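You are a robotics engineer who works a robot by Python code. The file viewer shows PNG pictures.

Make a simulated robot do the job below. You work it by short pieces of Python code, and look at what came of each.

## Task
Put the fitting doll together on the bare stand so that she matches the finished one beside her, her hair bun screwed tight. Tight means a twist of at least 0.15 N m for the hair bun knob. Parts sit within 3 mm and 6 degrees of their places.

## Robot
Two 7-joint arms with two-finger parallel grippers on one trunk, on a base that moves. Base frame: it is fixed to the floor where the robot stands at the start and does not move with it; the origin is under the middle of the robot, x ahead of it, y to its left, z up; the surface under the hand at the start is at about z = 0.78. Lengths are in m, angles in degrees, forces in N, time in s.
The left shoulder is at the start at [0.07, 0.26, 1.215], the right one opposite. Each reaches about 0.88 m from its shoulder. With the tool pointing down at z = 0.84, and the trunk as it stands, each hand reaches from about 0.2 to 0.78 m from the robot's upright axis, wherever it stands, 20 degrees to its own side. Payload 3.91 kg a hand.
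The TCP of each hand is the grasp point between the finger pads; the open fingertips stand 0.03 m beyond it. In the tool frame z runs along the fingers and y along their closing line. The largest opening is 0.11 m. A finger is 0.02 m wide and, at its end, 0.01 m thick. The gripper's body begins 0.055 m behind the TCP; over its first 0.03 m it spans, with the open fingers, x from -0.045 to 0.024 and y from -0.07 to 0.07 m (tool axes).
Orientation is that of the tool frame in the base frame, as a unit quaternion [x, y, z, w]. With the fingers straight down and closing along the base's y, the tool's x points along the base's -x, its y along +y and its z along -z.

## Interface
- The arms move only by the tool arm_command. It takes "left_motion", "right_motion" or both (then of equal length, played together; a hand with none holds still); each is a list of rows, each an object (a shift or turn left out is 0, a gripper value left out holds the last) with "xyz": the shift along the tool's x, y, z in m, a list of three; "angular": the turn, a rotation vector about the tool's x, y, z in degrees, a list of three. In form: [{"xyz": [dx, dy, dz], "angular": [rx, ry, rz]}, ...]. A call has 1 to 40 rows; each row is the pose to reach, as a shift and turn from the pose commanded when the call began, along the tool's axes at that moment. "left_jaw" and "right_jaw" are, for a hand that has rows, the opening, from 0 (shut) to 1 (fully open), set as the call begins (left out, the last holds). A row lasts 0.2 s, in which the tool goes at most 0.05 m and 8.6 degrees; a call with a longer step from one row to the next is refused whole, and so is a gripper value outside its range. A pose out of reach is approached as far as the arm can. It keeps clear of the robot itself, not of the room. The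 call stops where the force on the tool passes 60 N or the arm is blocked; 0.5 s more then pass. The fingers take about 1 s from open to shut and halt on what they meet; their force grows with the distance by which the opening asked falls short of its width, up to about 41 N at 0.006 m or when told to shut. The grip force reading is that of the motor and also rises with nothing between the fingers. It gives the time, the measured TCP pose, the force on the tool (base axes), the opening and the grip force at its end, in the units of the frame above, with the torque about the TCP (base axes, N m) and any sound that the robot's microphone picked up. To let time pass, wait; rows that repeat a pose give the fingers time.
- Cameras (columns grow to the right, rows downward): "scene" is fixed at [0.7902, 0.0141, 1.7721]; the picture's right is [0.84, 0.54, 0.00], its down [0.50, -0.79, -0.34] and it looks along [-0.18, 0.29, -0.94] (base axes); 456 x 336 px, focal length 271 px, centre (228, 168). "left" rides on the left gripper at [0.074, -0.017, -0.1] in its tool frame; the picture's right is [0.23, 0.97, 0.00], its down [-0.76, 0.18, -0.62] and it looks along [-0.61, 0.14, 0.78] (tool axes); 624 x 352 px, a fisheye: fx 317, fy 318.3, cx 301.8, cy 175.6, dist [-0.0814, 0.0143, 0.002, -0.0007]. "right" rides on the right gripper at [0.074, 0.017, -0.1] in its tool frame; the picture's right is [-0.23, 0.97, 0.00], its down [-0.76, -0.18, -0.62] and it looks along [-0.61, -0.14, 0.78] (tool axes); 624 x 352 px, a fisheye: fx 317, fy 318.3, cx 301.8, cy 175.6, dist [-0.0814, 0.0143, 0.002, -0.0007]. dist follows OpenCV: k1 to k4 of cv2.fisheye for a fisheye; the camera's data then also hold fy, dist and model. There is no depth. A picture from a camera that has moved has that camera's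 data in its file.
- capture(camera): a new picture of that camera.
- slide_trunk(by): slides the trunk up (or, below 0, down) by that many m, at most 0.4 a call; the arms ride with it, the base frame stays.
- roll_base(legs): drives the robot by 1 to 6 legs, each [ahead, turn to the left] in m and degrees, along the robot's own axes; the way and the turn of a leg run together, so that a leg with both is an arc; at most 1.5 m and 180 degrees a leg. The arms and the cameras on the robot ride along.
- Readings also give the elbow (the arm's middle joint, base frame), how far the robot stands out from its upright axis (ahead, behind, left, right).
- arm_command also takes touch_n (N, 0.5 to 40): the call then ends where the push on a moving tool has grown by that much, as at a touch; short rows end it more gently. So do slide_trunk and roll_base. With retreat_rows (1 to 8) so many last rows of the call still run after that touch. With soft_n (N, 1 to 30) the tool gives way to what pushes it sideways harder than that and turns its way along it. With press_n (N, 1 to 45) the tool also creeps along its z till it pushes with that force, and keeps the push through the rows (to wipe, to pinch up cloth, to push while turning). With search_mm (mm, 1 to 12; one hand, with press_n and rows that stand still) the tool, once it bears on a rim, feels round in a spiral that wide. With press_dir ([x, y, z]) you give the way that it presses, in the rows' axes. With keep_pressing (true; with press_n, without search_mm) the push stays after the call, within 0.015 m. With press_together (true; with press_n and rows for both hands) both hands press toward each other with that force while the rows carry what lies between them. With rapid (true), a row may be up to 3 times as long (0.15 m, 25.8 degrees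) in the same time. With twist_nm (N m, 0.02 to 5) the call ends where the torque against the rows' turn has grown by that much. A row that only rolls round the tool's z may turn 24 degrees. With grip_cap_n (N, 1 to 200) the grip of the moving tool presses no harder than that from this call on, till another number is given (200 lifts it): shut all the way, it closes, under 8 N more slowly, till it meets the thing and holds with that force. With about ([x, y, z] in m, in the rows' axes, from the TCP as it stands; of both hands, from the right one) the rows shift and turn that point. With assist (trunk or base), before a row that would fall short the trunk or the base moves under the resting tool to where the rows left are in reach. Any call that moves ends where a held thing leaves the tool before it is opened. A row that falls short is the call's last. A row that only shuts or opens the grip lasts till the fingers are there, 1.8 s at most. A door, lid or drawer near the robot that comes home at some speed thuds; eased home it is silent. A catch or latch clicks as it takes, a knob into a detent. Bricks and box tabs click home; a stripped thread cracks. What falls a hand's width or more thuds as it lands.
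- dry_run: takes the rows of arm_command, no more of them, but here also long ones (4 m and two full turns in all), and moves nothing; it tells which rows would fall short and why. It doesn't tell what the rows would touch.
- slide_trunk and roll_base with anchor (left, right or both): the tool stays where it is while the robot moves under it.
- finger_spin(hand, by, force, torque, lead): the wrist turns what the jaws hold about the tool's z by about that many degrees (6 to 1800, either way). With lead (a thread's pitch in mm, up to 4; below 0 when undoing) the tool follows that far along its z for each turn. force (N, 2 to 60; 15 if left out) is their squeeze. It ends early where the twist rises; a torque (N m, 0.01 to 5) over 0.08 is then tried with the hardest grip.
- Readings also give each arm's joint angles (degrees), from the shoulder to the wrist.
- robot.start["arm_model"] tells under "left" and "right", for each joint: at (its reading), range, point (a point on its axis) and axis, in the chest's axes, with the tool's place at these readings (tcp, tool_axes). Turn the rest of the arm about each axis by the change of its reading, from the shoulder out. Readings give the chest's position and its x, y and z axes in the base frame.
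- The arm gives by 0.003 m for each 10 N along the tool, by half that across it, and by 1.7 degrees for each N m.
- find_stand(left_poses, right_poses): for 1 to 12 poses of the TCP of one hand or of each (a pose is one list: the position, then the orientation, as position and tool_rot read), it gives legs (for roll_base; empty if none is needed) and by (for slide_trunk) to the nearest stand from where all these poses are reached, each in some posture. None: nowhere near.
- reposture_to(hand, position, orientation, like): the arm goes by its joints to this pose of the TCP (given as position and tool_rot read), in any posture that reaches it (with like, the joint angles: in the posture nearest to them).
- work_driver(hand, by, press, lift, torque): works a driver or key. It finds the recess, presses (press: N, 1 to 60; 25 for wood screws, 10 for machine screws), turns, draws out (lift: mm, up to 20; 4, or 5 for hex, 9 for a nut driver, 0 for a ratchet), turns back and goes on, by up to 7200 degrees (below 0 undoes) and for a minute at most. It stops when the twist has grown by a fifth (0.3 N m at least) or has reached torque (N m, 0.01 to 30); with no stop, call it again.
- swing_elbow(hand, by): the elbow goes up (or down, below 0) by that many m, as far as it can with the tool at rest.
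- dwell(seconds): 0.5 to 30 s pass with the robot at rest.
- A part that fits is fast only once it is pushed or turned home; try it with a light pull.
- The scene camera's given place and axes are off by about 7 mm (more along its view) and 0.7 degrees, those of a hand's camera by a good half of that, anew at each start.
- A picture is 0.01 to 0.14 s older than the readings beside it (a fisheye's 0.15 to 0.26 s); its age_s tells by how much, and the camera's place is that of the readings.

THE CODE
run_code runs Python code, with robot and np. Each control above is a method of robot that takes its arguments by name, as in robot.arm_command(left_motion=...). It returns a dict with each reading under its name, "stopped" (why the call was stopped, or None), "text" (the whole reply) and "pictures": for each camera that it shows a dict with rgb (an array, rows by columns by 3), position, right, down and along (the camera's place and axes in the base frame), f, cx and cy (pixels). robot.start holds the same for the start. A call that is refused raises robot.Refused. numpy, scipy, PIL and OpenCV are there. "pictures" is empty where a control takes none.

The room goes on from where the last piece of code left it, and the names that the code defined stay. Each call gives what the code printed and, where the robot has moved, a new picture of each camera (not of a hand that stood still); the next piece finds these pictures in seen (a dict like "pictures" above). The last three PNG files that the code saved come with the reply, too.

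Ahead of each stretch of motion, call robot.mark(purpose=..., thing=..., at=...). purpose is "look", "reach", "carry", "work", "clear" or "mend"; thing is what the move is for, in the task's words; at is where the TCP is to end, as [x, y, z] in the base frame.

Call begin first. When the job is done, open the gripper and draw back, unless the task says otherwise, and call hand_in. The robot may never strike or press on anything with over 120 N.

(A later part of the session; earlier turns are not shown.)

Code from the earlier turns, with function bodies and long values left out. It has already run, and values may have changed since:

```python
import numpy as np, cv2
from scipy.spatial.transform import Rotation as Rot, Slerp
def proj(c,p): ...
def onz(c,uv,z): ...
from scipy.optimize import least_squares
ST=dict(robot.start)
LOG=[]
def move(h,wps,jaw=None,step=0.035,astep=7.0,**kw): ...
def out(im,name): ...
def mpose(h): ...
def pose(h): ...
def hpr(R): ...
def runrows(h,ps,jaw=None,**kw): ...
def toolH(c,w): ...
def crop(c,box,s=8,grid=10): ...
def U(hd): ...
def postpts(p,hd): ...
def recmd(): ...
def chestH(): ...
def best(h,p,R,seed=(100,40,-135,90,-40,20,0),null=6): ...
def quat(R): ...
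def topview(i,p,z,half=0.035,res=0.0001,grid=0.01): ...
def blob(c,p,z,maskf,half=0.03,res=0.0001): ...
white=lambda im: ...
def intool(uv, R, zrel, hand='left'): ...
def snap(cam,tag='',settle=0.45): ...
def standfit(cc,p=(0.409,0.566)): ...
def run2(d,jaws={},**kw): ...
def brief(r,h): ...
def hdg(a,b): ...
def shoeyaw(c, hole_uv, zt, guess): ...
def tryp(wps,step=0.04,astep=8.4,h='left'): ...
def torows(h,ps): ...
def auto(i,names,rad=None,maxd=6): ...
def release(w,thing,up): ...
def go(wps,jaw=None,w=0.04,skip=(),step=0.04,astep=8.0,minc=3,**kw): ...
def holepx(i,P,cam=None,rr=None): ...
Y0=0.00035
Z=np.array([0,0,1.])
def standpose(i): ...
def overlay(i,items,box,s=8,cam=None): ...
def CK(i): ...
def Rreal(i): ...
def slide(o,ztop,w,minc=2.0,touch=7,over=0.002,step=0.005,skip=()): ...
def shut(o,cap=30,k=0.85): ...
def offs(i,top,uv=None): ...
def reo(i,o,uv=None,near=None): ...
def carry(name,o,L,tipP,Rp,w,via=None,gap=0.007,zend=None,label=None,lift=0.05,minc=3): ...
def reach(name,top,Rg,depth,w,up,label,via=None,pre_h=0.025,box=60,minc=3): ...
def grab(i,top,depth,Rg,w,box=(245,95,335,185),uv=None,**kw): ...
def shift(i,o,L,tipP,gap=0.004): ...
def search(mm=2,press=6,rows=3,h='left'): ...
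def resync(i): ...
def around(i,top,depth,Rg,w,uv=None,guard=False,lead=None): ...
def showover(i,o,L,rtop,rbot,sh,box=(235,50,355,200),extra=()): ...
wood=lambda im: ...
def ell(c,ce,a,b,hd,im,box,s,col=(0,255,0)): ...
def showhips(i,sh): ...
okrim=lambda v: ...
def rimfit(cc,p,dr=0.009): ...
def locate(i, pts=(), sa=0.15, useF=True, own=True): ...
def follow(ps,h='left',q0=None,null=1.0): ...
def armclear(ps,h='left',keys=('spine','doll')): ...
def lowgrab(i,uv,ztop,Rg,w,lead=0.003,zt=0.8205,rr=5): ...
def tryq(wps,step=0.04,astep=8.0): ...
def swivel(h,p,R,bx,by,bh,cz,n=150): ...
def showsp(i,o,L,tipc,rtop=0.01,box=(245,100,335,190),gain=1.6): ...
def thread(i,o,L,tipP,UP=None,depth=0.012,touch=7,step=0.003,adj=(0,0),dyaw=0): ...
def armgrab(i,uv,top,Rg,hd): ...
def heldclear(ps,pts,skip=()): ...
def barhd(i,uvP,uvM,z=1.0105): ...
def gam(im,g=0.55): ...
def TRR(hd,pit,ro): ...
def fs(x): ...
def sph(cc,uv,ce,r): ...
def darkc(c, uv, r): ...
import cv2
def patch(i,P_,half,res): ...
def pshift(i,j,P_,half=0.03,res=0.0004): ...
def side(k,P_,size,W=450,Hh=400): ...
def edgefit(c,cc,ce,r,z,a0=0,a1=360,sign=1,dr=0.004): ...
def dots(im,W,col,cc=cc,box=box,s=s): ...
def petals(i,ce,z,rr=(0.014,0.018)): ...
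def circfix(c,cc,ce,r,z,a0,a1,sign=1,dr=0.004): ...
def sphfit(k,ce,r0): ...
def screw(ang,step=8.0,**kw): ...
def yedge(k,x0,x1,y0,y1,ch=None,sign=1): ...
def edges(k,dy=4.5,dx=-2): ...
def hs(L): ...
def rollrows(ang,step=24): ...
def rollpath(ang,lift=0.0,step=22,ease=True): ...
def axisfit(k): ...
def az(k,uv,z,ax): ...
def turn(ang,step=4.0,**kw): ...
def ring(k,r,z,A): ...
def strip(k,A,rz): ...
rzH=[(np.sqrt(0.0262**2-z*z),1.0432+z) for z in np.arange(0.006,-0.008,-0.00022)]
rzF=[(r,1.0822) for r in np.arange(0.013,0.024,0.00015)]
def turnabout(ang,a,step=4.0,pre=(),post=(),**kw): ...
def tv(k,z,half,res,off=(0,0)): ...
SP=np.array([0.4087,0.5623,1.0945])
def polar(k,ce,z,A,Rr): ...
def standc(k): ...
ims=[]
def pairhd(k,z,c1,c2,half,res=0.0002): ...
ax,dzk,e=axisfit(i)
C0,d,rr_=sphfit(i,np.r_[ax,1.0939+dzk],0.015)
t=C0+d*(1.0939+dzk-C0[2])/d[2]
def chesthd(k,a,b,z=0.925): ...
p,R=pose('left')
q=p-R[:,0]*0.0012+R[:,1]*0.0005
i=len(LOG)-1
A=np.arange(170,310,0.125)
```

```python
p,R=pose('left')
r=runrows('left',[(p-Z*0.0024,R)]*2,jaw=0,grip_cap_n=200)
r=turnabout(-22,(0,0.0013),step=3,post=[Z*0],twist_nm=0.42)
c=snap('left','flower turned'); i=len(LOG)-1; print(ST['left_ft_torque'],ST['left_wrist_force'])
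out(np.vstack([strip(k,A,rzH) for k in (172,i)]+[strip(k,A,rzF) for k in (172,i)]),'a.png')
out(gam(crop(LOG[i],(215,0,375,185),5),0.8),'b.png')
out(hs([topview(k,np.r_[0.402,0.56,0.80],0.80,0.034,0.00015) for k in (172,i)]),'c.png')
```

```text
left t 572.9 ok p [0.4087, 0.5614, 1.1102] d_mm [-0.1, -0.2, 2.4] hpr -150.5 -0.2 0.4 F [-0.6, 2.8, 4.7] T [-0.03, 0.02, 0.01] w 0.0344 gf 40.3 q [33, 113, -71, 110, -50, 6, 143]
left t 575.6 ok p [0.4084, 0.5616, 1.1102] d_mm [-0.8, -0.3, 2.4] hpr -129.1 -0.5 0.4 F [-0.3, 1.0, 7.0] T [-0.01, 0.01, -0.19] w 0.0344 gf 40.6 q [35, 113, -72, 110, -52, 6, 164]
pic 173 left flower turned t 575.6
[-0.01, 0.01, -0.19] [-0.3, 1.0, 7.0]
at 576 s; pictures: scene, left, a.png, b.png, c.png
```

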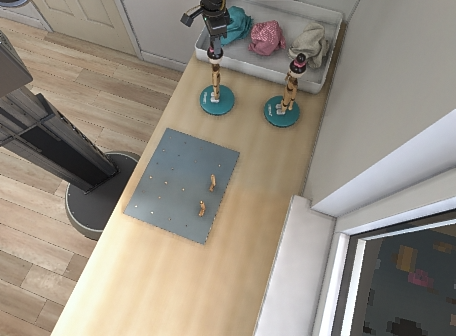

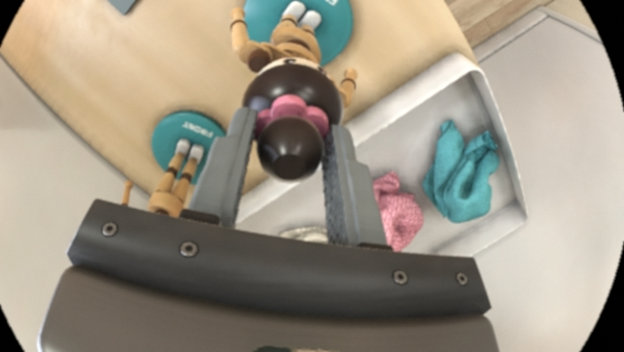

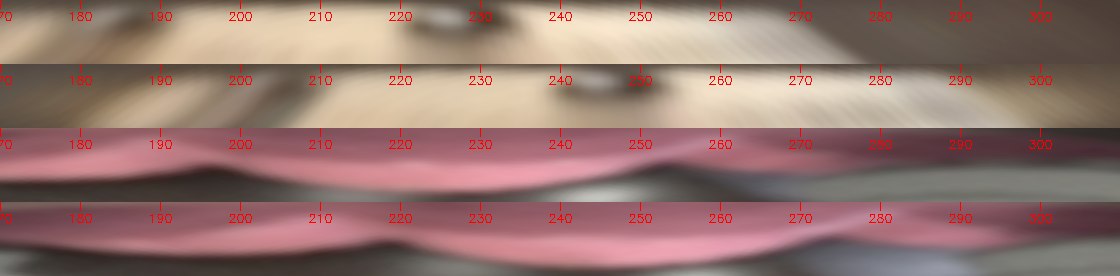

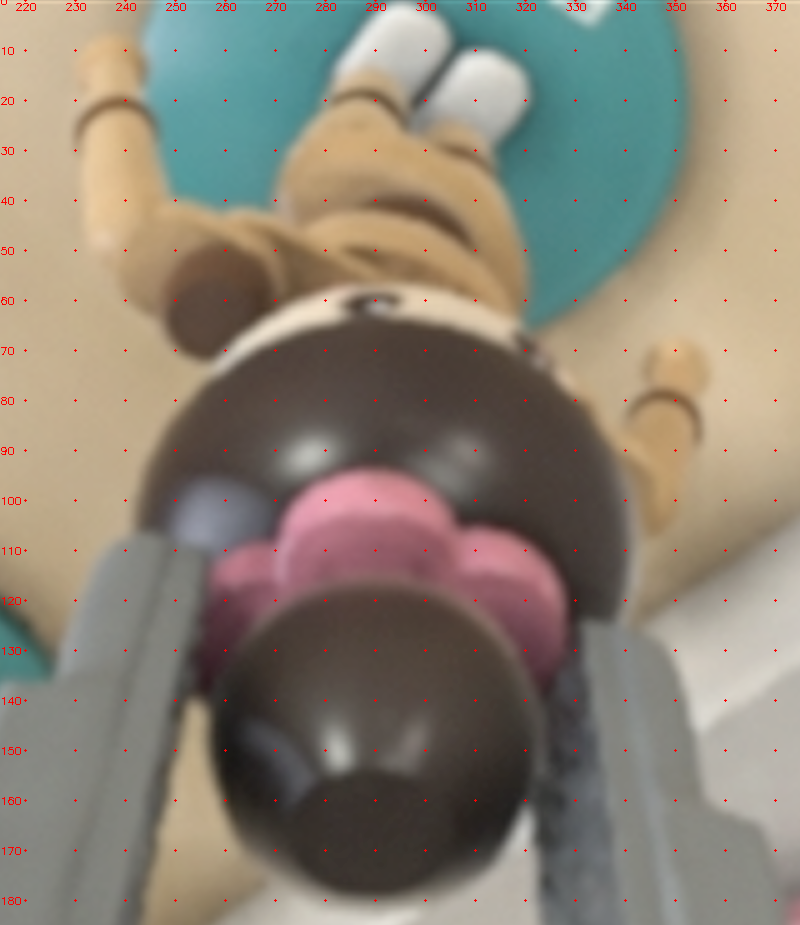

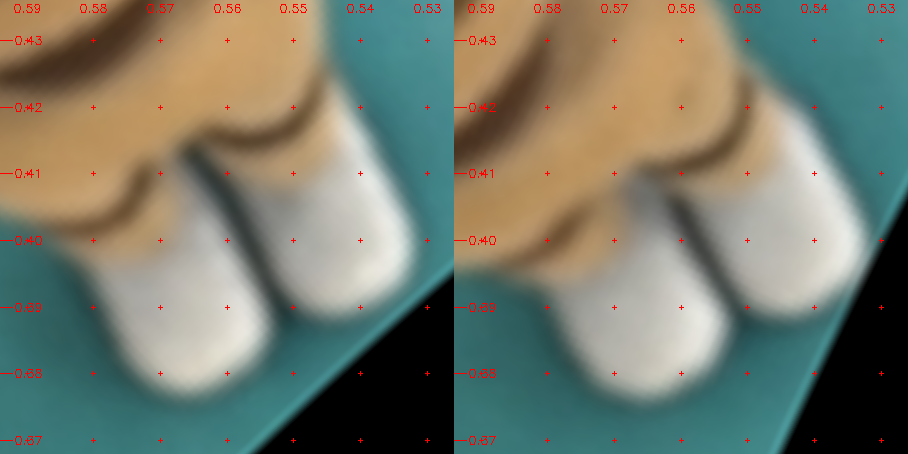

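```python
print('chest',chesthd(173,(237.5,13.5),(350,74)),chesthd(173,(239,20),(348.3,78.5),0.93)); print('shoes',pairhd(173,0.80,(0.381,0.565),(0.393,0.543),0.009),pairhd(172,0.80,(0.381,0.565),(0.393,0.543),0.009))
p,R=pose('left'); R1=R@Rot.from_euler('z',0.8,degrees=True).as_matrix()
robot.mark(purpose='reach',thing='hair bun',at=[p[0],p[1],1.1203])
r=runrows('left',[(p+Z*0.002,R1)])
r=runrows('left',[(p+Z*0.002,R1)],jaw=0.046/0.11)
Rr=Rreal(173); Rv=Rot.from_rotvec(np.cross(Rr[:,2],-Z)).as_matrix()@R1
q=np.r_[0.4089,0.5627,1.1203]
r=move('left',[(q-Z*0.002,Rv,0.005),(q,Rv),(q,Rv)])
c=snap('left','around bun'); i=len(LOG)-1; ax,dzk,e=axisfit(i)
C0,d,rr_=sphfit(i,np.r_[ax,1.0939+dzk],0.015); t=C0+d*(1.0939+dzk-C0[2])/d[2]
print(ax,t.round(4),dzk,'axis in tool',(Rreal(i).T@(np.r_[ax,1.0939+dzk]-q)*1000).round(1),(Rreal(i).T@(t-q)*1000).round(1),hpr(Rreal(i)))
out(np.vstack([strip(i,A,rzH),strip(i,A,rzF)]),'a.png')
```

```text
chest (213.0, 0.1217) (213.1, 0.1167)
shoes (210.4, 0.0238, 0.95) (207.4, 0.0251, 0.95)
left t 576.1 ok p [0.4089, 0.562, 1.1102] d_mm [-0.3, 0.1, 0.4] hpr -129.2 -0.1 0.3 F [-2.8, 1.3, 4.7] T [0.04, -0.08, 0.08] w 0.0344 gf 40.4 q [35, 113, -72, 110, -52, 6, 164]
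left t 577.5 ok p [0.4102, 0.5611, 1.1101] d_mm [1.0, -0.8, 0.3] hpr -129.4 -0.0 0.4 F [0.1, 0.4, -0.3] T [0.0, 0.01, 0.01] w 0.0453 gf 0.1 q [35, 113, -72, 110, -52, 6, 164]
left t 578.4 ok p [0.4103, 0.563, 1.1211] d_mm [1.4, 0.3, 0.8] hpr -129.4 0.0 -0.1 F [0.2, 0.6, 0.7] T [-0.03, -0.03, 0.03] w 0.0453 gf 0.1 q [35, 114, -71, 110, -52, 8, 163]
pic 174 left around bun t 578.4
[0.4089 0.5632] [0.409  0.5634 1.0934] -0.00045538160497726743 axis in tool [-0.5  0.4 26.9] [-0.7  0.4 26.9] (np.float64(-129.3646134611761), np.float64(0.137180673463606), np.float64(-0.0865936147091572))
at 578 s; pictures: scene, left, a.png
```

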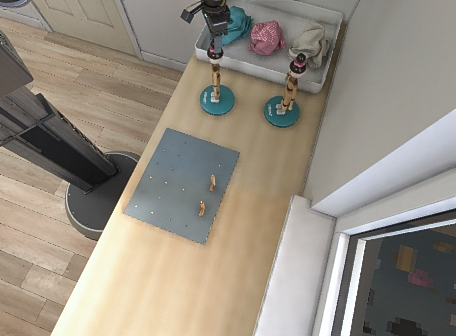

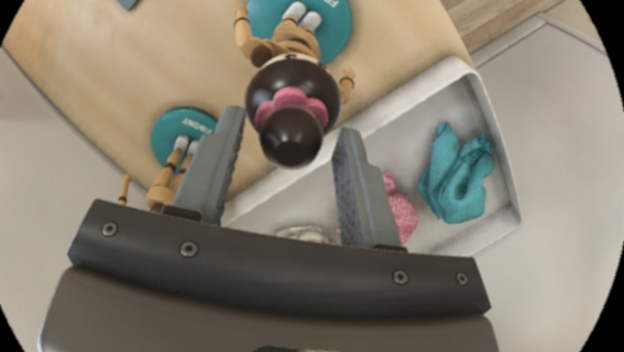

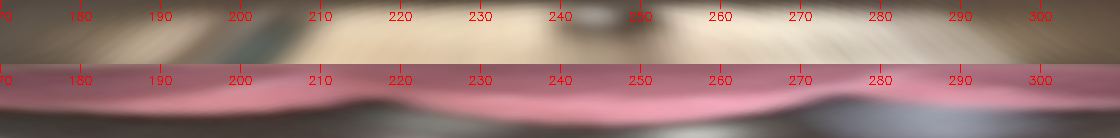

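```python
p,R=pose('left'); q=p-R[:,0]*0.0004
robot.mark(purpose='work',thing='hair bun',at=q.tolist())
r=runrows('left',[(q,R)]*2,jaw=0,grip_cap_n=200)
r=runrows('left',[(q-Z*0.002,R)])
r=turnabout(70,(0,Y0),step=7,twist_nm=0.24)
c=snap('left','tighten 1'); i=len(LOG)-1; print(hpr(Rreal(i)))
A=np.arange(140,280,0.125)
out(np.vstack([strip(k,A,rzH) for k in (169,174,i)]+[strip(k,A,rzF) for k in (169,174,i)]),'a.png')
out(gam(crop(LOG[i],(215,0,375,185),5),0.8),'b.png')
```

```text
left t 579.4 ok p [0.4099, 0.5633, 1.1194] d_mm [0.7, 0.3, -0.9] hpr -129.3 0.2 -0.1 F [-0.7, 0.3, 1.4] T [-0.02, -0.04, -0.02] w 0.0283 gf 40.7 q [35, 114, -71, 110, -52, 8, 163]
left t 579.8 ok p [0.4099, 0.5634, 1.1194] d_mm [0.7, 0.4, 1.1] hpr -129.3 0.2 -0.1 F [-1.4, 0.5, 2.8] T [-0.04, 0.0, 0.02] w 0.0282 gf 41.1 q [35, 114, -71, 110, -52, 8, 163]
left t 582.2 ok p [0.41, 0.5607, 1.1203] d_mm [1.2, -2.2, 2.0] hpr 160.8 -0.5 -0.1 F [0.8, -2.8, 5.1] T [-0.02, 0.03, 0.06] w 0.0282 gf 41.5 q [27, 115, -69, 111, -46, 9, 95]
pic 175 left tighten 1 t 582.2
(np.float64(160.71515752087186), np.float64(-0.34646251353718616), np.float64(-0.2501398026036967))
at 582 s; pictures: scene, left, a.png, b.png
```

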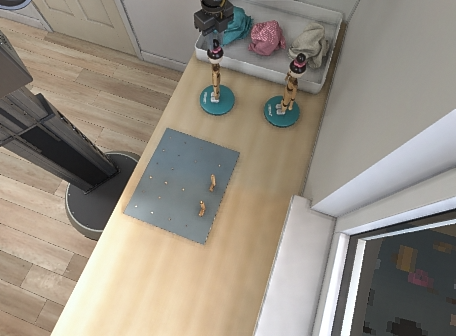

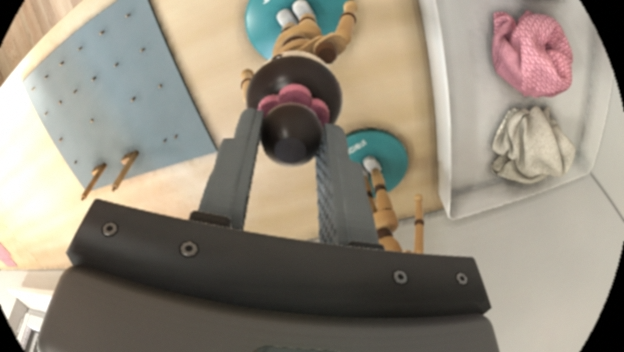

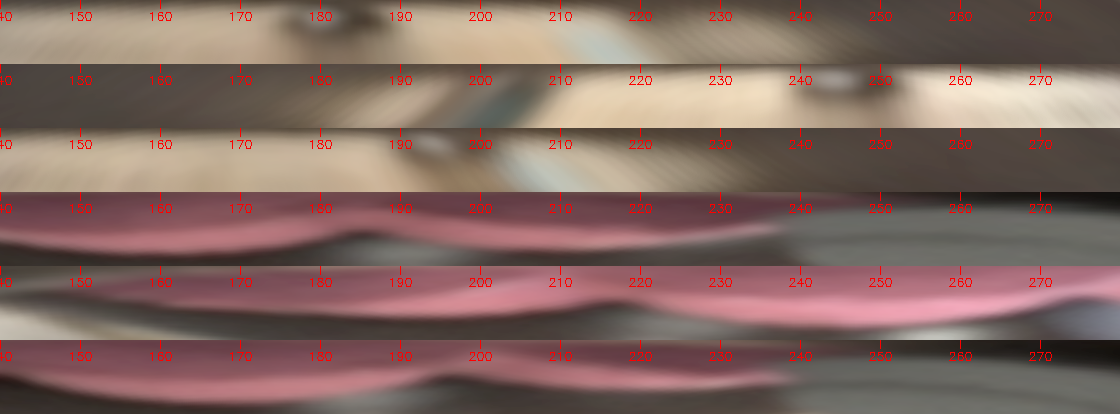

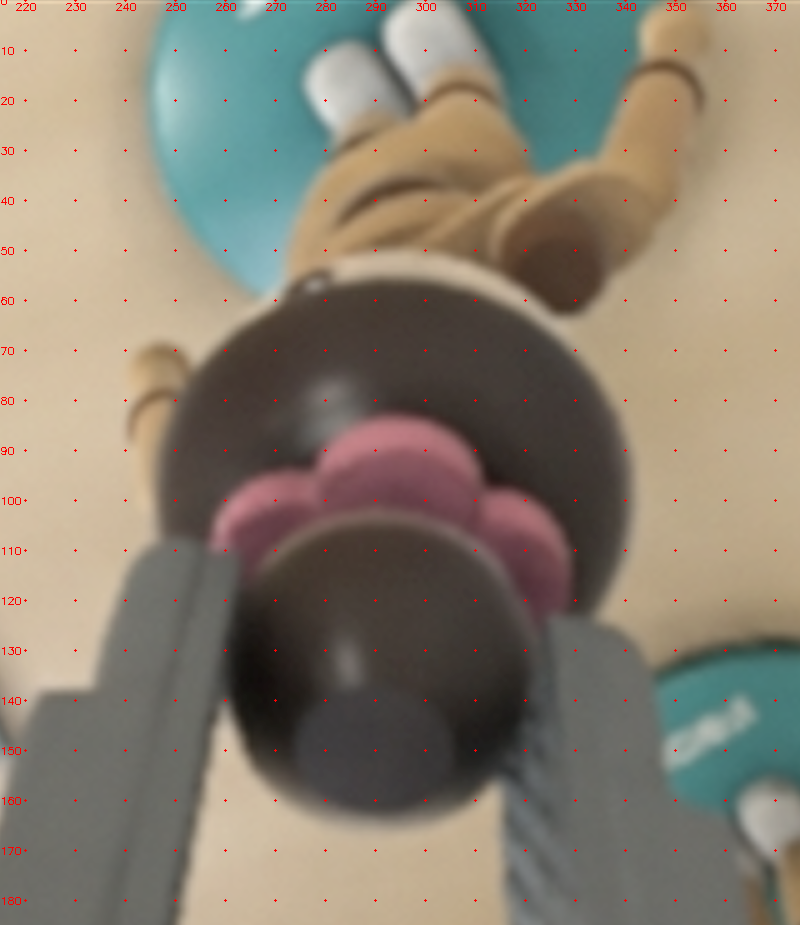

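```python
h0=hpr(mpose('left')[1])[0]
r=turnabout(90,(0,Y0),step=6,twist_nm=0.17)
c=snap('left','tighten 2'); i=len(LOG)-1; hk=hpr(Rreal(i))[0]; print(hk,'turned',h0-hk,r['stopped'])
A2=np.arange(round(hk+13-70,-1),round(hk+13-70,-1)+140,0.125)
out(np.vstack([strip(i,A2,rzH),strip(i,A2,rzF)]),'a.png')
out(gam(crop(LOG[i],(215,0,375,185),5),0.8),'b.png')
```

```text
left t 587.4 ok p [0.41, 0.564, 1.1204] d_mm [1.4, 0.7, 2.1] hpr 70.9 -0.1 0.1 F [0.5, 2.2, 5.6] T [0.19, 0.17, 0.07] w 0.0282 gf 40.7 q [17, 117, -66, 111, -38, 10, 7]
pic 176 left tighten 2 t 587.4
70.93632471143127 turned 89.83698442325925 None
at 587 s; pictures: scene, left, a.png, b.png
```

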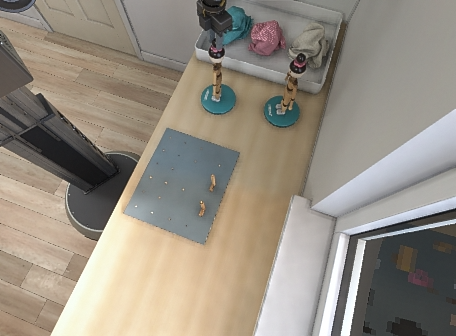

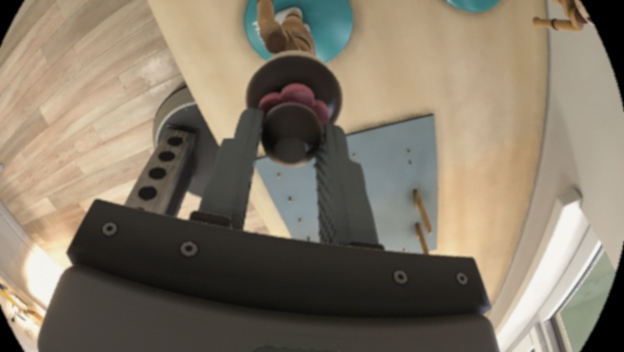

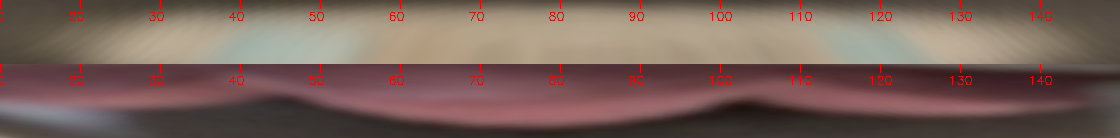

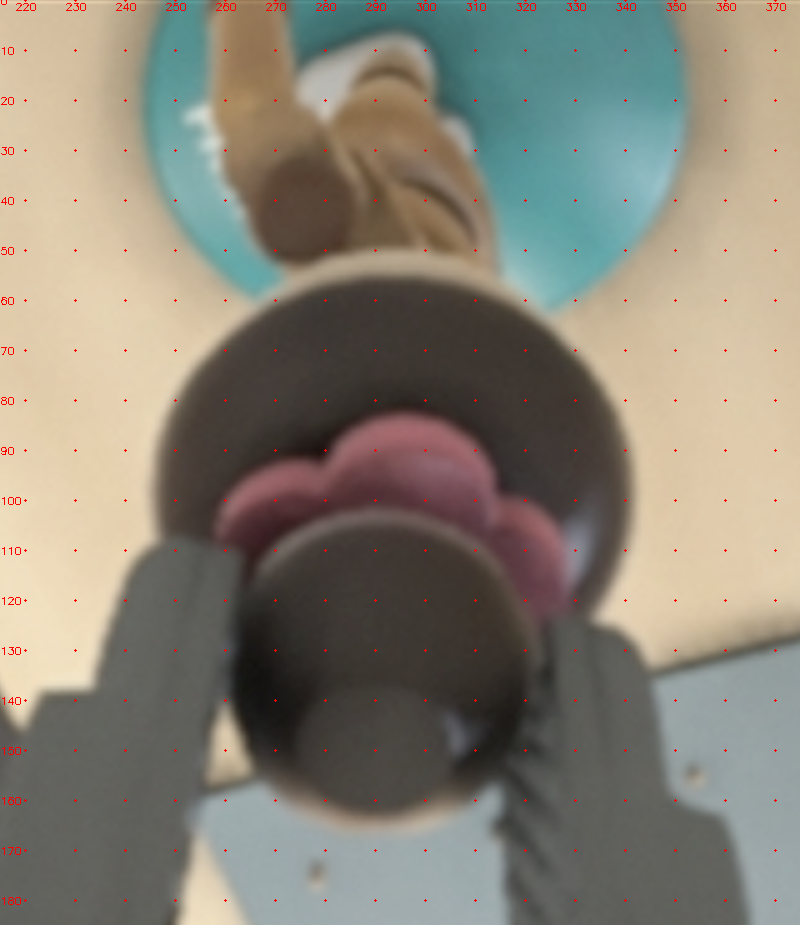

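```python
p,R=pose('left')
r=runrows('left',[(p+Z*0.002,R)],jaw=0.045/0.11)
r=runrows('left',rollpath(-132,0.002))
c=snap('left','before last stroke',settle=0.6); i=len(LOG)-1; ax,dzk,e=axisfit(i); p,R=pose('left')
C0,d,rr_=sphfit(i,np.r_[ax,1.0935+dzk],0.015); t=C0+d*(1.0935+dzk-C0[2])/d[2]
print(ax,t.round(4),dzk,'axis in tool',(Rreal(i).T@(np.r_[ax,1.0935+dzk]-p)*1000).round(1),(Rreal(i).T@(t-p)*1000).round(1),hpr(Rreal(i)))
out(np.vstack([strip(i,A,rzH),strip(i,A,rzF)]),'a.png')
out(gam(crop(LOG[i],(215,0,375,185),5),0.8),'b.png')
out(hs([topview(k,np.r_[0.402,0.56,0.80],0.80,0.034,0.00015) for k in (170,i)]),'c.png')
```

```text
left t 588.3 ok p [0.4096, 0.5629, 1.1202] d_mm [1.0, -0.4, -0.1] hpr 70.8 0.1 0.1 F [0.6, 0.8, 0.0] T [0.01, -0.01, 0.0] w 0.0454 gf 0.1 q [17, 118, -65, 111, -38, 10, 7]
left t 590.3 ok p [0.4092, 0.5638, 1.1226] d_mm [0.6, 0.5, 0.3] hpr -157.0 -0.0 -0.4 F [0.5, 0.6, 0.1] T [-0.01, -0.01, 0.01] w 0.0454 gf 0.1 q [31, 115, -70, 110, -50, 9, 136]
pic 177 left before last stroke t 590.3
[0.4091 0.5611] [0.4086 0.5644 1.0932] -0.00031855881931797114 axis in tool [ 0.3 -2.1 29.1] [-0.5  1.2 29.1] (np.float64(-157.09097586587268), np.float64(0.055453238388242974), np.float64(-0.2803583344524128))
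at 590 s; pictures: scene, left, a.png, b.png, c.png
```

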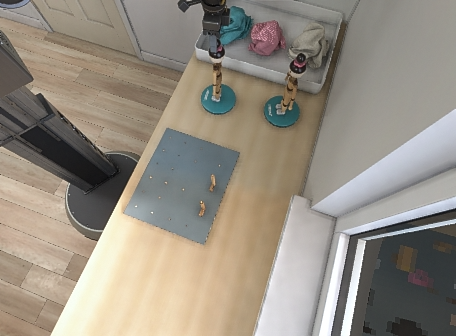

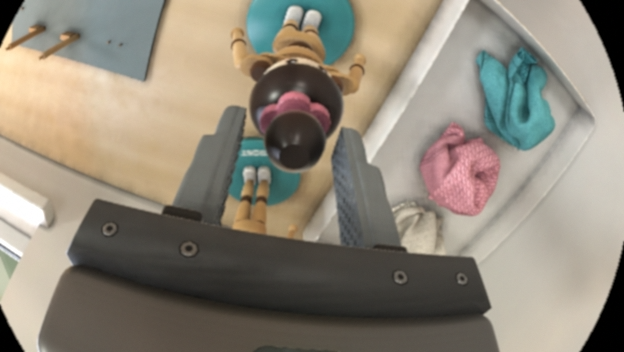

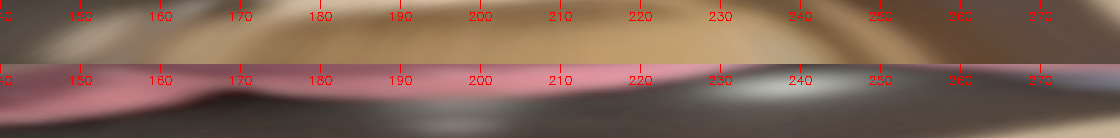

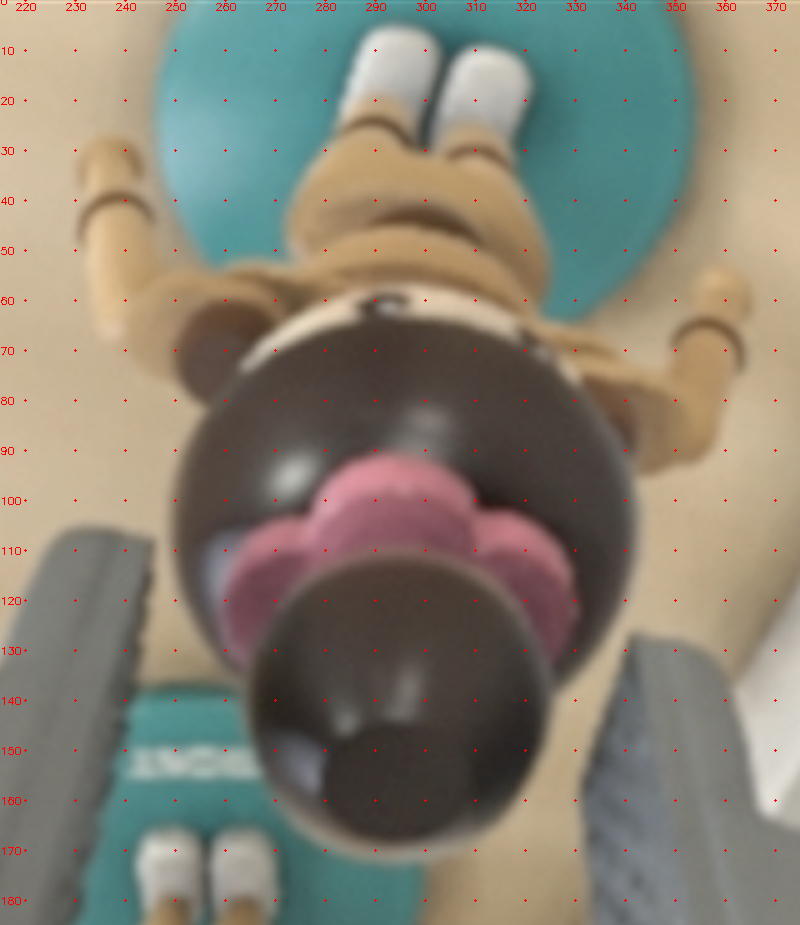

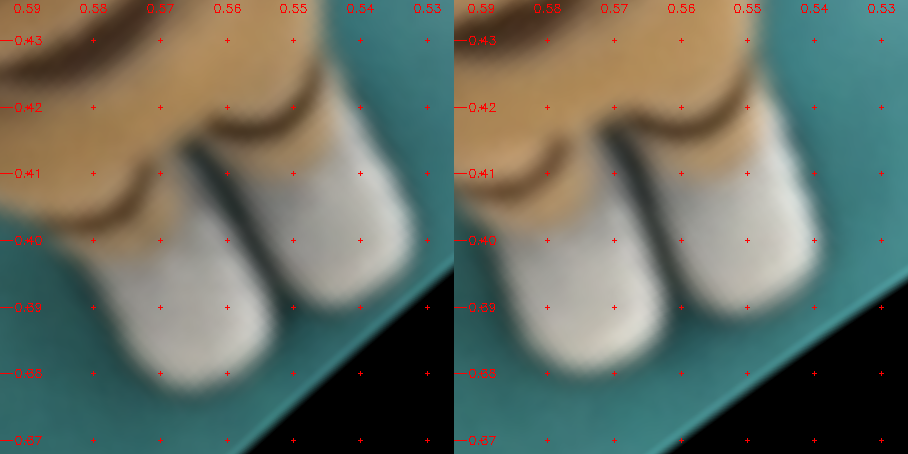

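```python
SP=np.array([0.4098,0.5660,1.0945]); i=177
ax,dzk,e=axisfit(i); C0,d,rr_=sphfit(i,np.r_[ax,1.0935+dzk],0.015); t=C0+d*(1.0935+dzk-C0[2])/d[2]
print(ax,e,t.round(4),rr_,'axis in tool',(Rreal(i).T@(np.r_[ax,1.0935+dzk]-p)*1000).round(1),(Rreal(i).T@(t-p)*1000).round(1))
print('chest',chesthd(i,(237,33.5),(359,60)),chesthd(i,(238.5,39),(356.5,64.5),0.93)); print('shoes',pairhd(i,0.80,(0.383,0.573),(0.392,0.550),0.0105))
print('eye',az(i,(291.7,60.7),1.0442+dzk,ax))
out(np.vstack([strip(i,A,rzH),strip(i,A,rzF)]),'a.png')
ims=[]
for k in (112,168,176):
    ce,dzk,n=standc(k); print(k,ce.round(4),n); ims.append(polar(k,ce,0.792+dzk,np.arange(160,260,0.1),np.arange(0.04,0.07,0.0002)))
out(np.vstack(ims),'b.png')
```

```text
[0.4108 0.5673] 0.72 [0.4104 0.5672 1.0932] 0.01460522334838377 axis in tool [-3.6  2.9 29.1] [-3.2  3.  29.1]
chest (202.3, 0.1229) (202.4, 0.1175)
shoes (202.1, 0.0253, 0.95)
eye (221.2, 26.2)
112 [0.4087 0.565 ] 95
168 [0.4082 0.5621] 84
176 [0.4095 0.5646] 79
at 590 s; pictures: a.png, b.png
```

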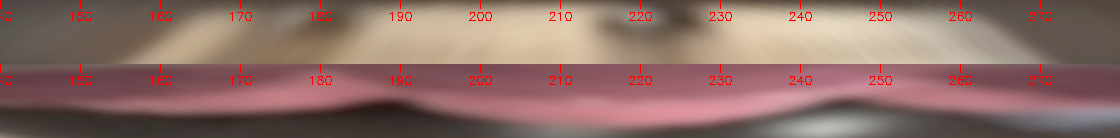

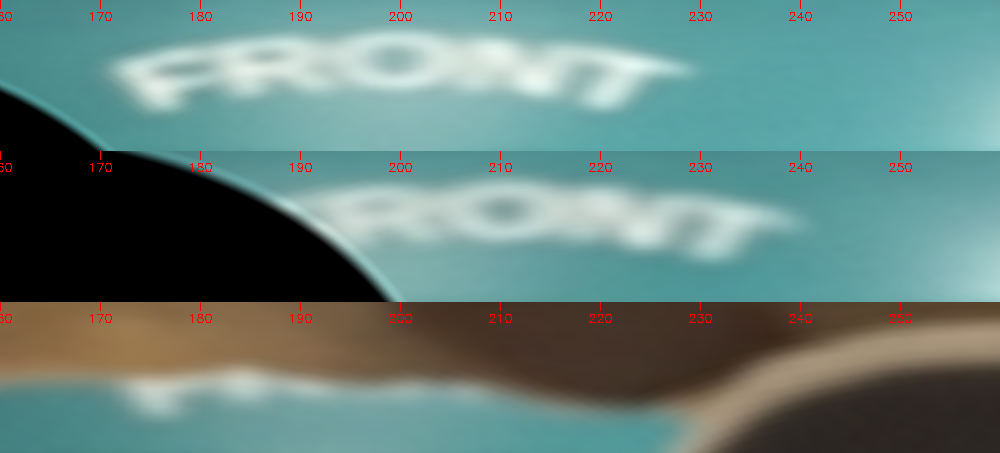

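```python
p,R=pose('left'); Rr=Rreal(177); Rv=Rot.from_rotvec(np.cross(Rr[:,2],-Z)).as_matrix()@R
q=np.r_[0.4105,0.5672,1.1205]-Y0*R[:,1]
r=move('left',[(q,Rv),(q,Rv)],jaw=0.038/0.11)
c=snap('left','centred'); i=len(LOG)-1; dzk=LOG[i]['cmd'][2,3]-toolH(LOG[i],(1,1,0.5))[2,3]
C0,d,rr_=sphfit(i,np.r_[0.4105,0.5672,1.0935+dzk],0.015); t=C0+d*(1.0935+dzk-C0[2])/d[2]; ot=Rreal(i).T@(t-q); print('bun in tool',(ot*1000).round(1))
q=q+Rv[:,1]*(ot[1]-Y0)*0.9
r=runrows('left',[(q,Rv)]*2,jaw=0,grip_cap_n=200)
r=runrows('left',[(q-Z*0.003,Rv)]*2)
h0=hpr(mpose('left')[1])[0]
r=turnabout(48,ot[:2]*[1,0]+[0,Y0],step=4,twist_nm=0.22)
c=snap('left','tighten 3'); i=len(LOG)-1; hk=hpr(Rreal(i))[0]; print(hk,'turned',(h0-hk)%360,r['stopped'])
out(np.vstack([strip(k,A,rzH) for k in (177,i)]+[strip(k,A,rzF) for k in (177,i)]),'a.png')
out(gam(crop(LOG[i],(215,0,375,185),5),0.8),'b.png')
out(hs([topview(k,np.r_[0.402,0.564,0.80],0.80,0.034,0.00015) for k in (177,i)]),'c.png')
```

```text
left t 591.1 ok p [0.4106, 0.5675, 1.1211] d_mm [-0.0, 0.6, 0.6] hpr -157.0 -0.0 -0.4 F [0.3, 0.2, 0.1] T [-0.01, -0.01, 0.0] w 0.0382 gf 0.2 q [31, 115, -70, 109, -49, 9, 135]
pic 178 left centred t 591.1
bun in tool [ 1.7 -0.3 27.1]
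left t 591.9 ok p [0.4109, 0.5673, 1.1211] d_mm [0.0, 1.0, 0.6] hpr -157.0 0.2 0.0 F [-0.7, 2.2, 1.5] T [-0.01, 0.03, 0.02] w 0.0291 gf 40.7 q [31, 114, -69, 110, -50, 9, 136]
left t 592.4 ok p [0.412, 0.5659, 1.1206] d_mm [1.1, -0.4, 3.1] hpr -157.0 -0.2 0.3 F [0.0, 4.7, 7.0] T [0.02, 0.01, -0.01] w 0.0291 gf 40.8 q [31, 114, -69, 110, -50, 8, 136]
left t 596.7 ok p [0.4123, 0.5648, 1.1204] d_mm [1.7, -0.1, 2.9] hpr 155.4 0.1 0.4 F [3.7, 0.8, 5.3] T [0.09, -0.08, 0.15] w 0.0283 gf 41.1 q [25, 115, -68, 110, -46, 9, 90]
pic 179 left tighten 3 t 596.7
155.26160390660192 turned 47.69585549427018 None
at 597 s; pictures: scene, left, a.png, b.png, c.png
```

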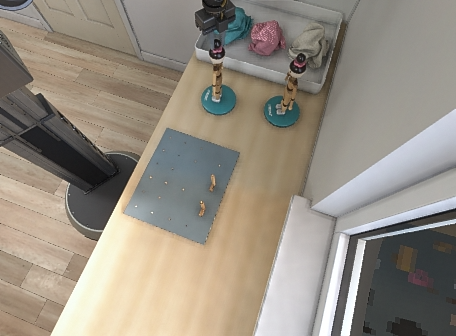

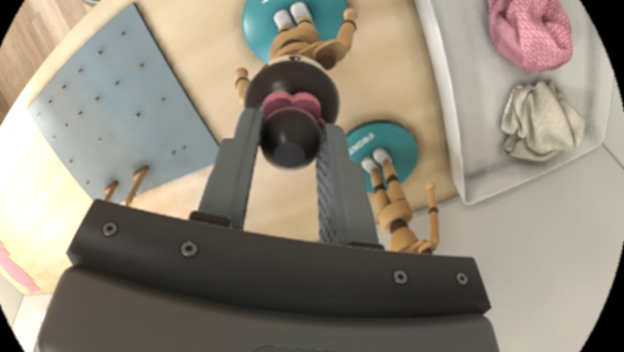

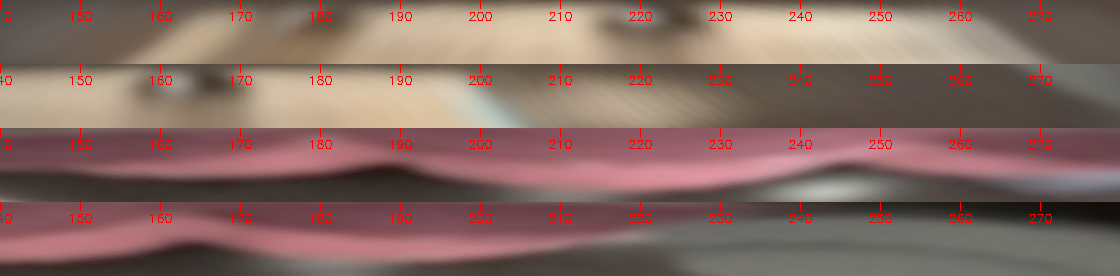

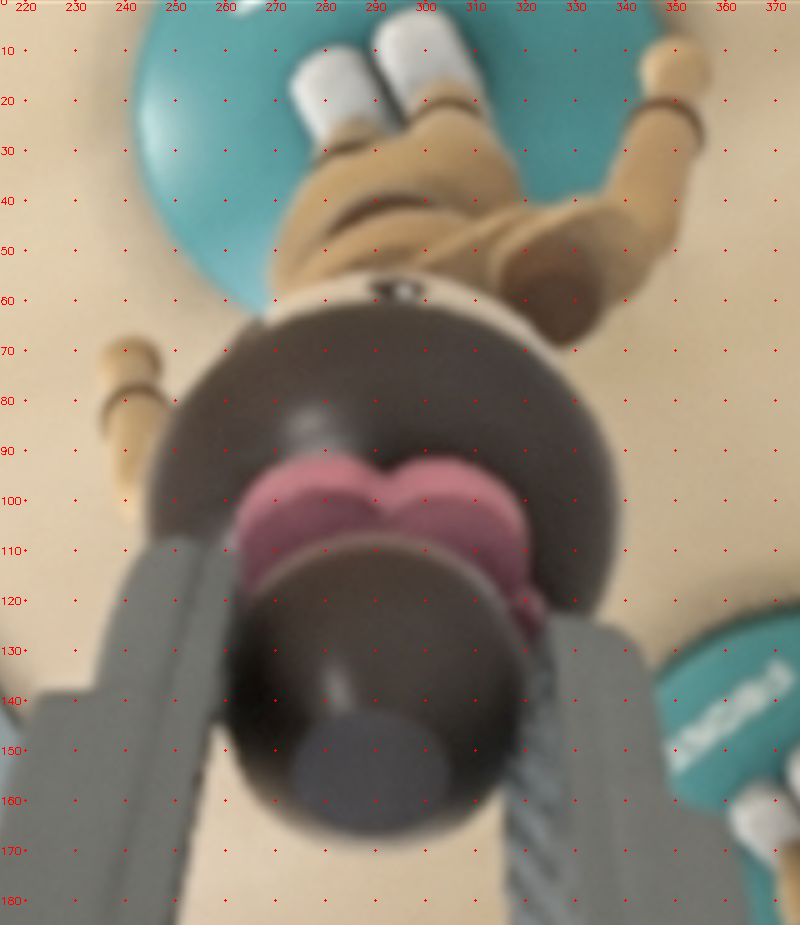

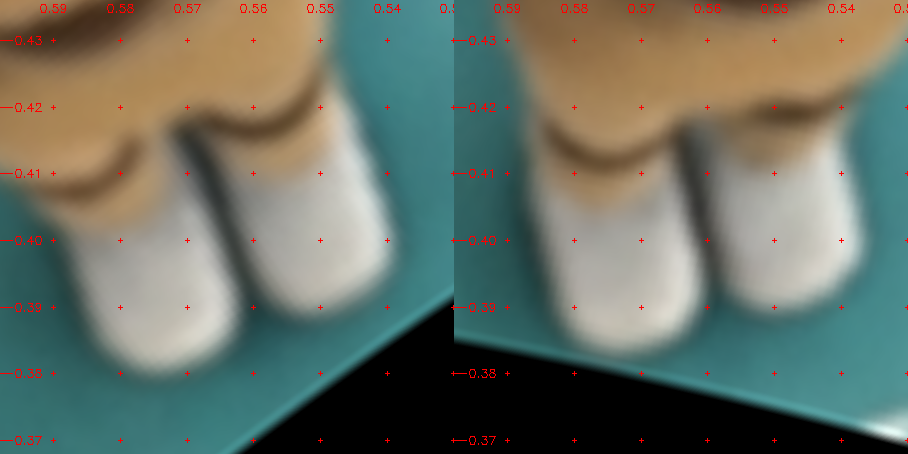

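```python
print('chest',chesthd(179,(240.8,73),(350,13.5)),chesthd(179,(241.5,77),(348,20),0.93),'shoes',pairhd(179,0.80,(0.3865,0.573),(0.393,0.549),0.0095))
p,R=pose('left'); F=np.array(ST['left_wrist_force'])
r=runrows('left',[(p+np.r_[F[:2]*0.00025,-0.0022],R),(p+np.r_[F[:2]*0.00025,-0.0046],R),(p+np.r_[F[:2]*0.00025,-0.0046],R)])
```

```text
chest (198.4, 0.1221) (197.9, 0.1171) shoes (196.6, 0.0263, 0.94)
   (cmd reset)
left t 597.3 ok p [0.4124, 0.5647, 1.1204] d_mm [0.0, 0.0, 0.0] hpr 155.0 -0.0 0.5 F [0.8, 2.2, 15.9] T [0.06, 0.0, 0.06] w 0.0283 gf 40.7 q [25, 115, -67, 110, -46, 9, 89]
at 597 s; pictures: scene
```

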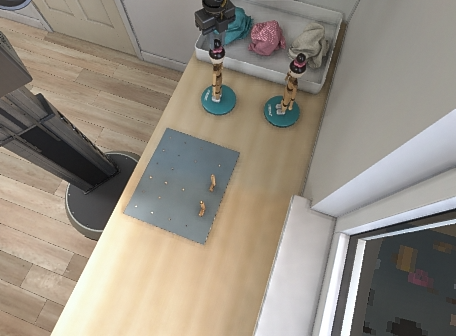

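```python
pressz=0.0075
h0=hpr(mpose('left')[1])[0]
r=turnabout(30,(0.0005,Y0),step=3,twist_nm=0.24)
print([l for l in r['text'].split('\n') if 'heard' in l or 'stop' in l])
c=snap('left','tighten 4'); i=len(LOG)-1; hk=hpr(Rreal(i))[0]; print(hk,'turned',(h0-hk)%360,r['stopped'])
A=np.arange(110,250,0.125)
out(np.vstack([strip(k,A,rzH) for k in (179,i)]+[strip(k,A,rzF) for k in (179,i)]),'a.png')
out(gam(crop(LOG[i],(215,0,375,185),5),0.8),'b.png')
out(hs([topview(k,np.r_[0.39,0.56,0.795],0.795,0.055,0.00022) for k in (179,i)]),'c.png')
```

```text
left t 601.7 ok p [0.4123, 0.565, 1.1199] d_mm [0.2, 0.4, -0.5] hpr 125.0 -0.0 0.4 F [-0.3, 1.0, 14.7] T [0.01, -0.01, 0.18] w 0.0283 gf 41.2 q [23, 116, -67, 110, -44, 9, 59]
[]
pic 180 left tighten 4 t 601.7
124.95696739395038 turned 30.084941961535947 None
at 602 s; pictures: scene, left, a.png, b.png, c.png
```

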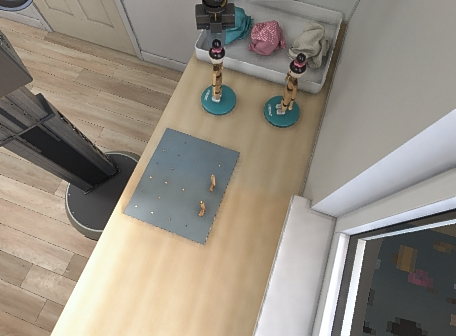

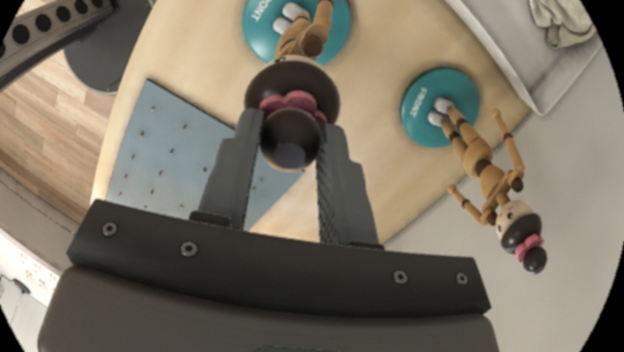

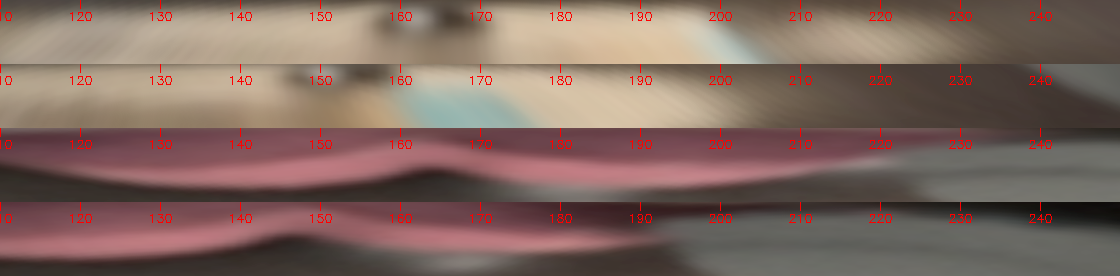

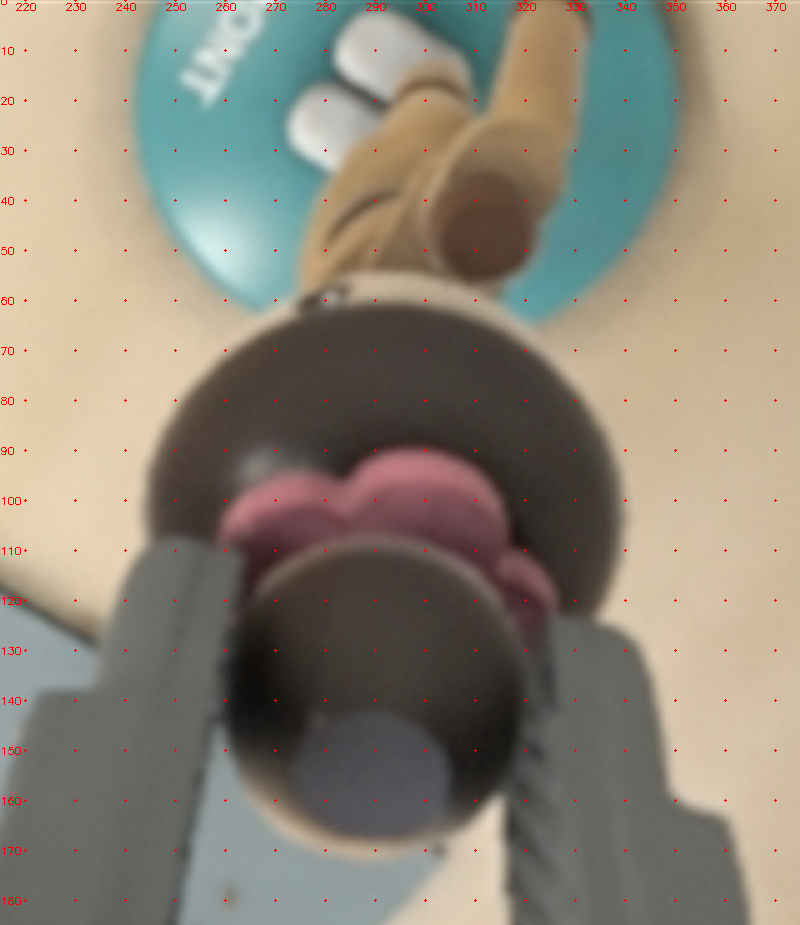

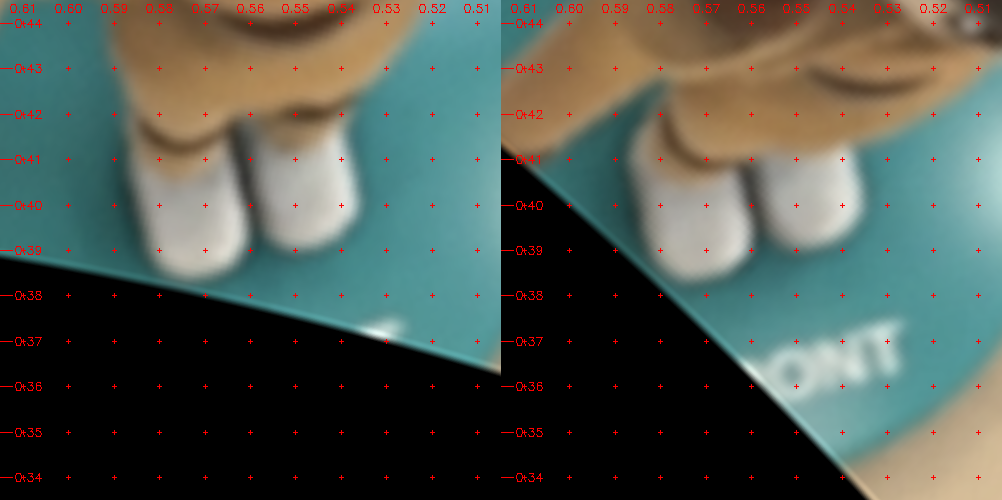

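```python
h0=hpr(mpose('left')[1])[0]; t0=ST['time_s']
r=turnabout(20,(0.0005,Y0),step=4,twist_nm=0.30)
print([l for l in r['text'].split('\n') if 'heard' in l or 'stop' in l],ST['time_s']-t0)
c=snap('left','tighten 5'); i=len(LOG)-1; hk=hpr(Rreal(i))[0]; print(hk,'turned',(h0-hk)%360,r['stopped'])
A=np.arange(80,220,0.125)
out(np.vstack([strip(k,A,rzH) for k in (180,i)]+[strip(k,A,rzF) for k in (180,i)]),'a.png')
ims=[]
for k in (112,180,i):
    ce,dzk,n=standc(k); print(k,ce.round(4),n); ims.append(polar(k,ce,0.792+dzk,np.arange(160,260,0.1),np.arange(0.04,0.07,0.0002)))
out(np.vstack(ims),'b.png')
```

```text
left t 603.1 ok p [0.4137, 0.565, 1.1188] d_mm [1.8, 0.3, -1.6] hpr 105.0 0.1 0.3 F [0.5, 2.6, 13.4] T [0.0, 0.01, 0.16] w 0.0283 gf 41.2 q [21, 116, -66, 110, -42, 10, 40]
[] 1.3999999999999773
pic 181 left tighten 5 t 603.1
104.94855425832573 turned 20.02548269673352 None
112 [0.4087 0.565 ] 95
180 [0.4119 0.5636] 85
181 [0.4111 0.5635] 84
at 603 s; pictures: scene, left, a.png, b.png
```

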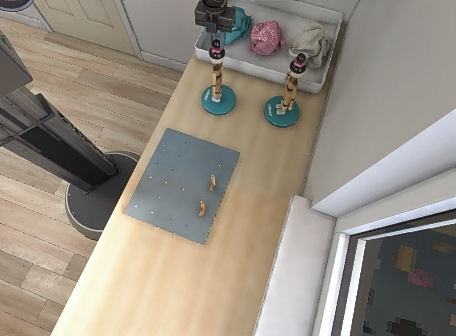

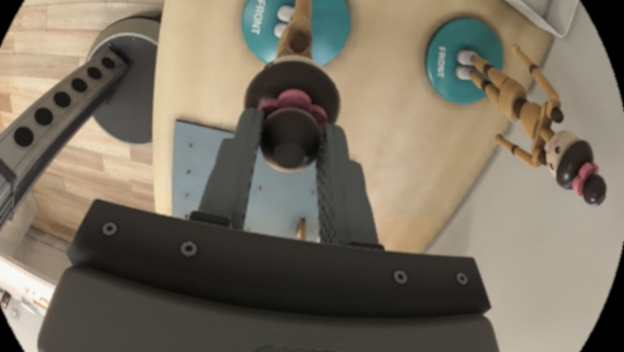

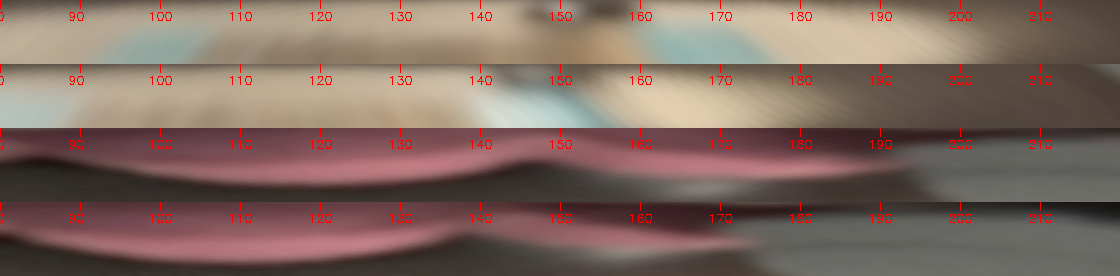

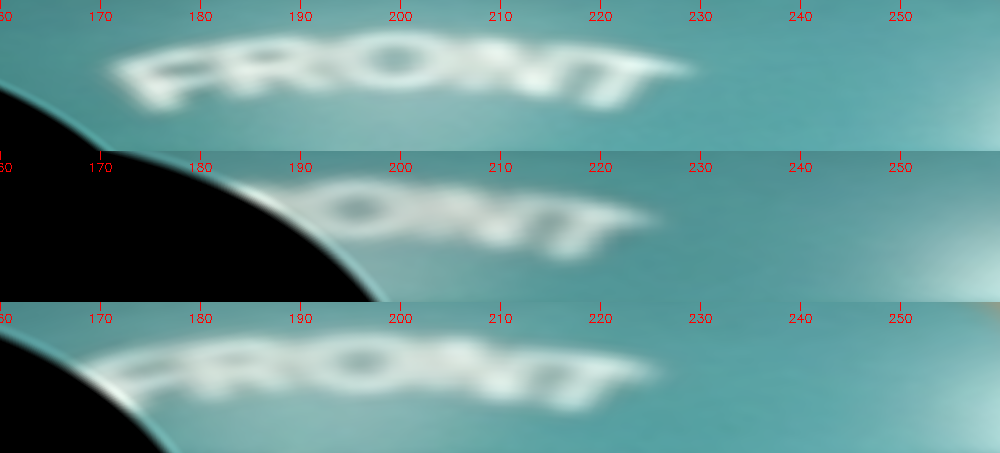

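```python
p,R=pose('left'); F=np.array(ST['left_wrist_force']); print(p,mpose('left')[0])
q=p+np.r_[F[:2]*0.0002,0.0056]
r=runrows('left',[(q,R)]*3); print([l for l in r['text'].split('\n') if 'mean' in l])
```

```text
[0.41188591 0.56465725 1.1204017 ] [0.4137 0.565  1.1188]
   (cmd reset)
left t 603.9 ok p [0.4136, 0.5652, 1.1188] d_mm [0.0, 0.0, 0.0] hpr 104.8 0.0 0.3 F [1.4, 1.2, 2.4] T [0.02, -0.1, 0.06] w 0.0283 gf 40.6 q [21, 116, -66, 110, -42, 10, 40]
['left_mean force: [0.89, 0.33, 2.55]', 'right_mean force: [-0.2, -0.36, 0.18]']
at 604 s; pictures: scene
```

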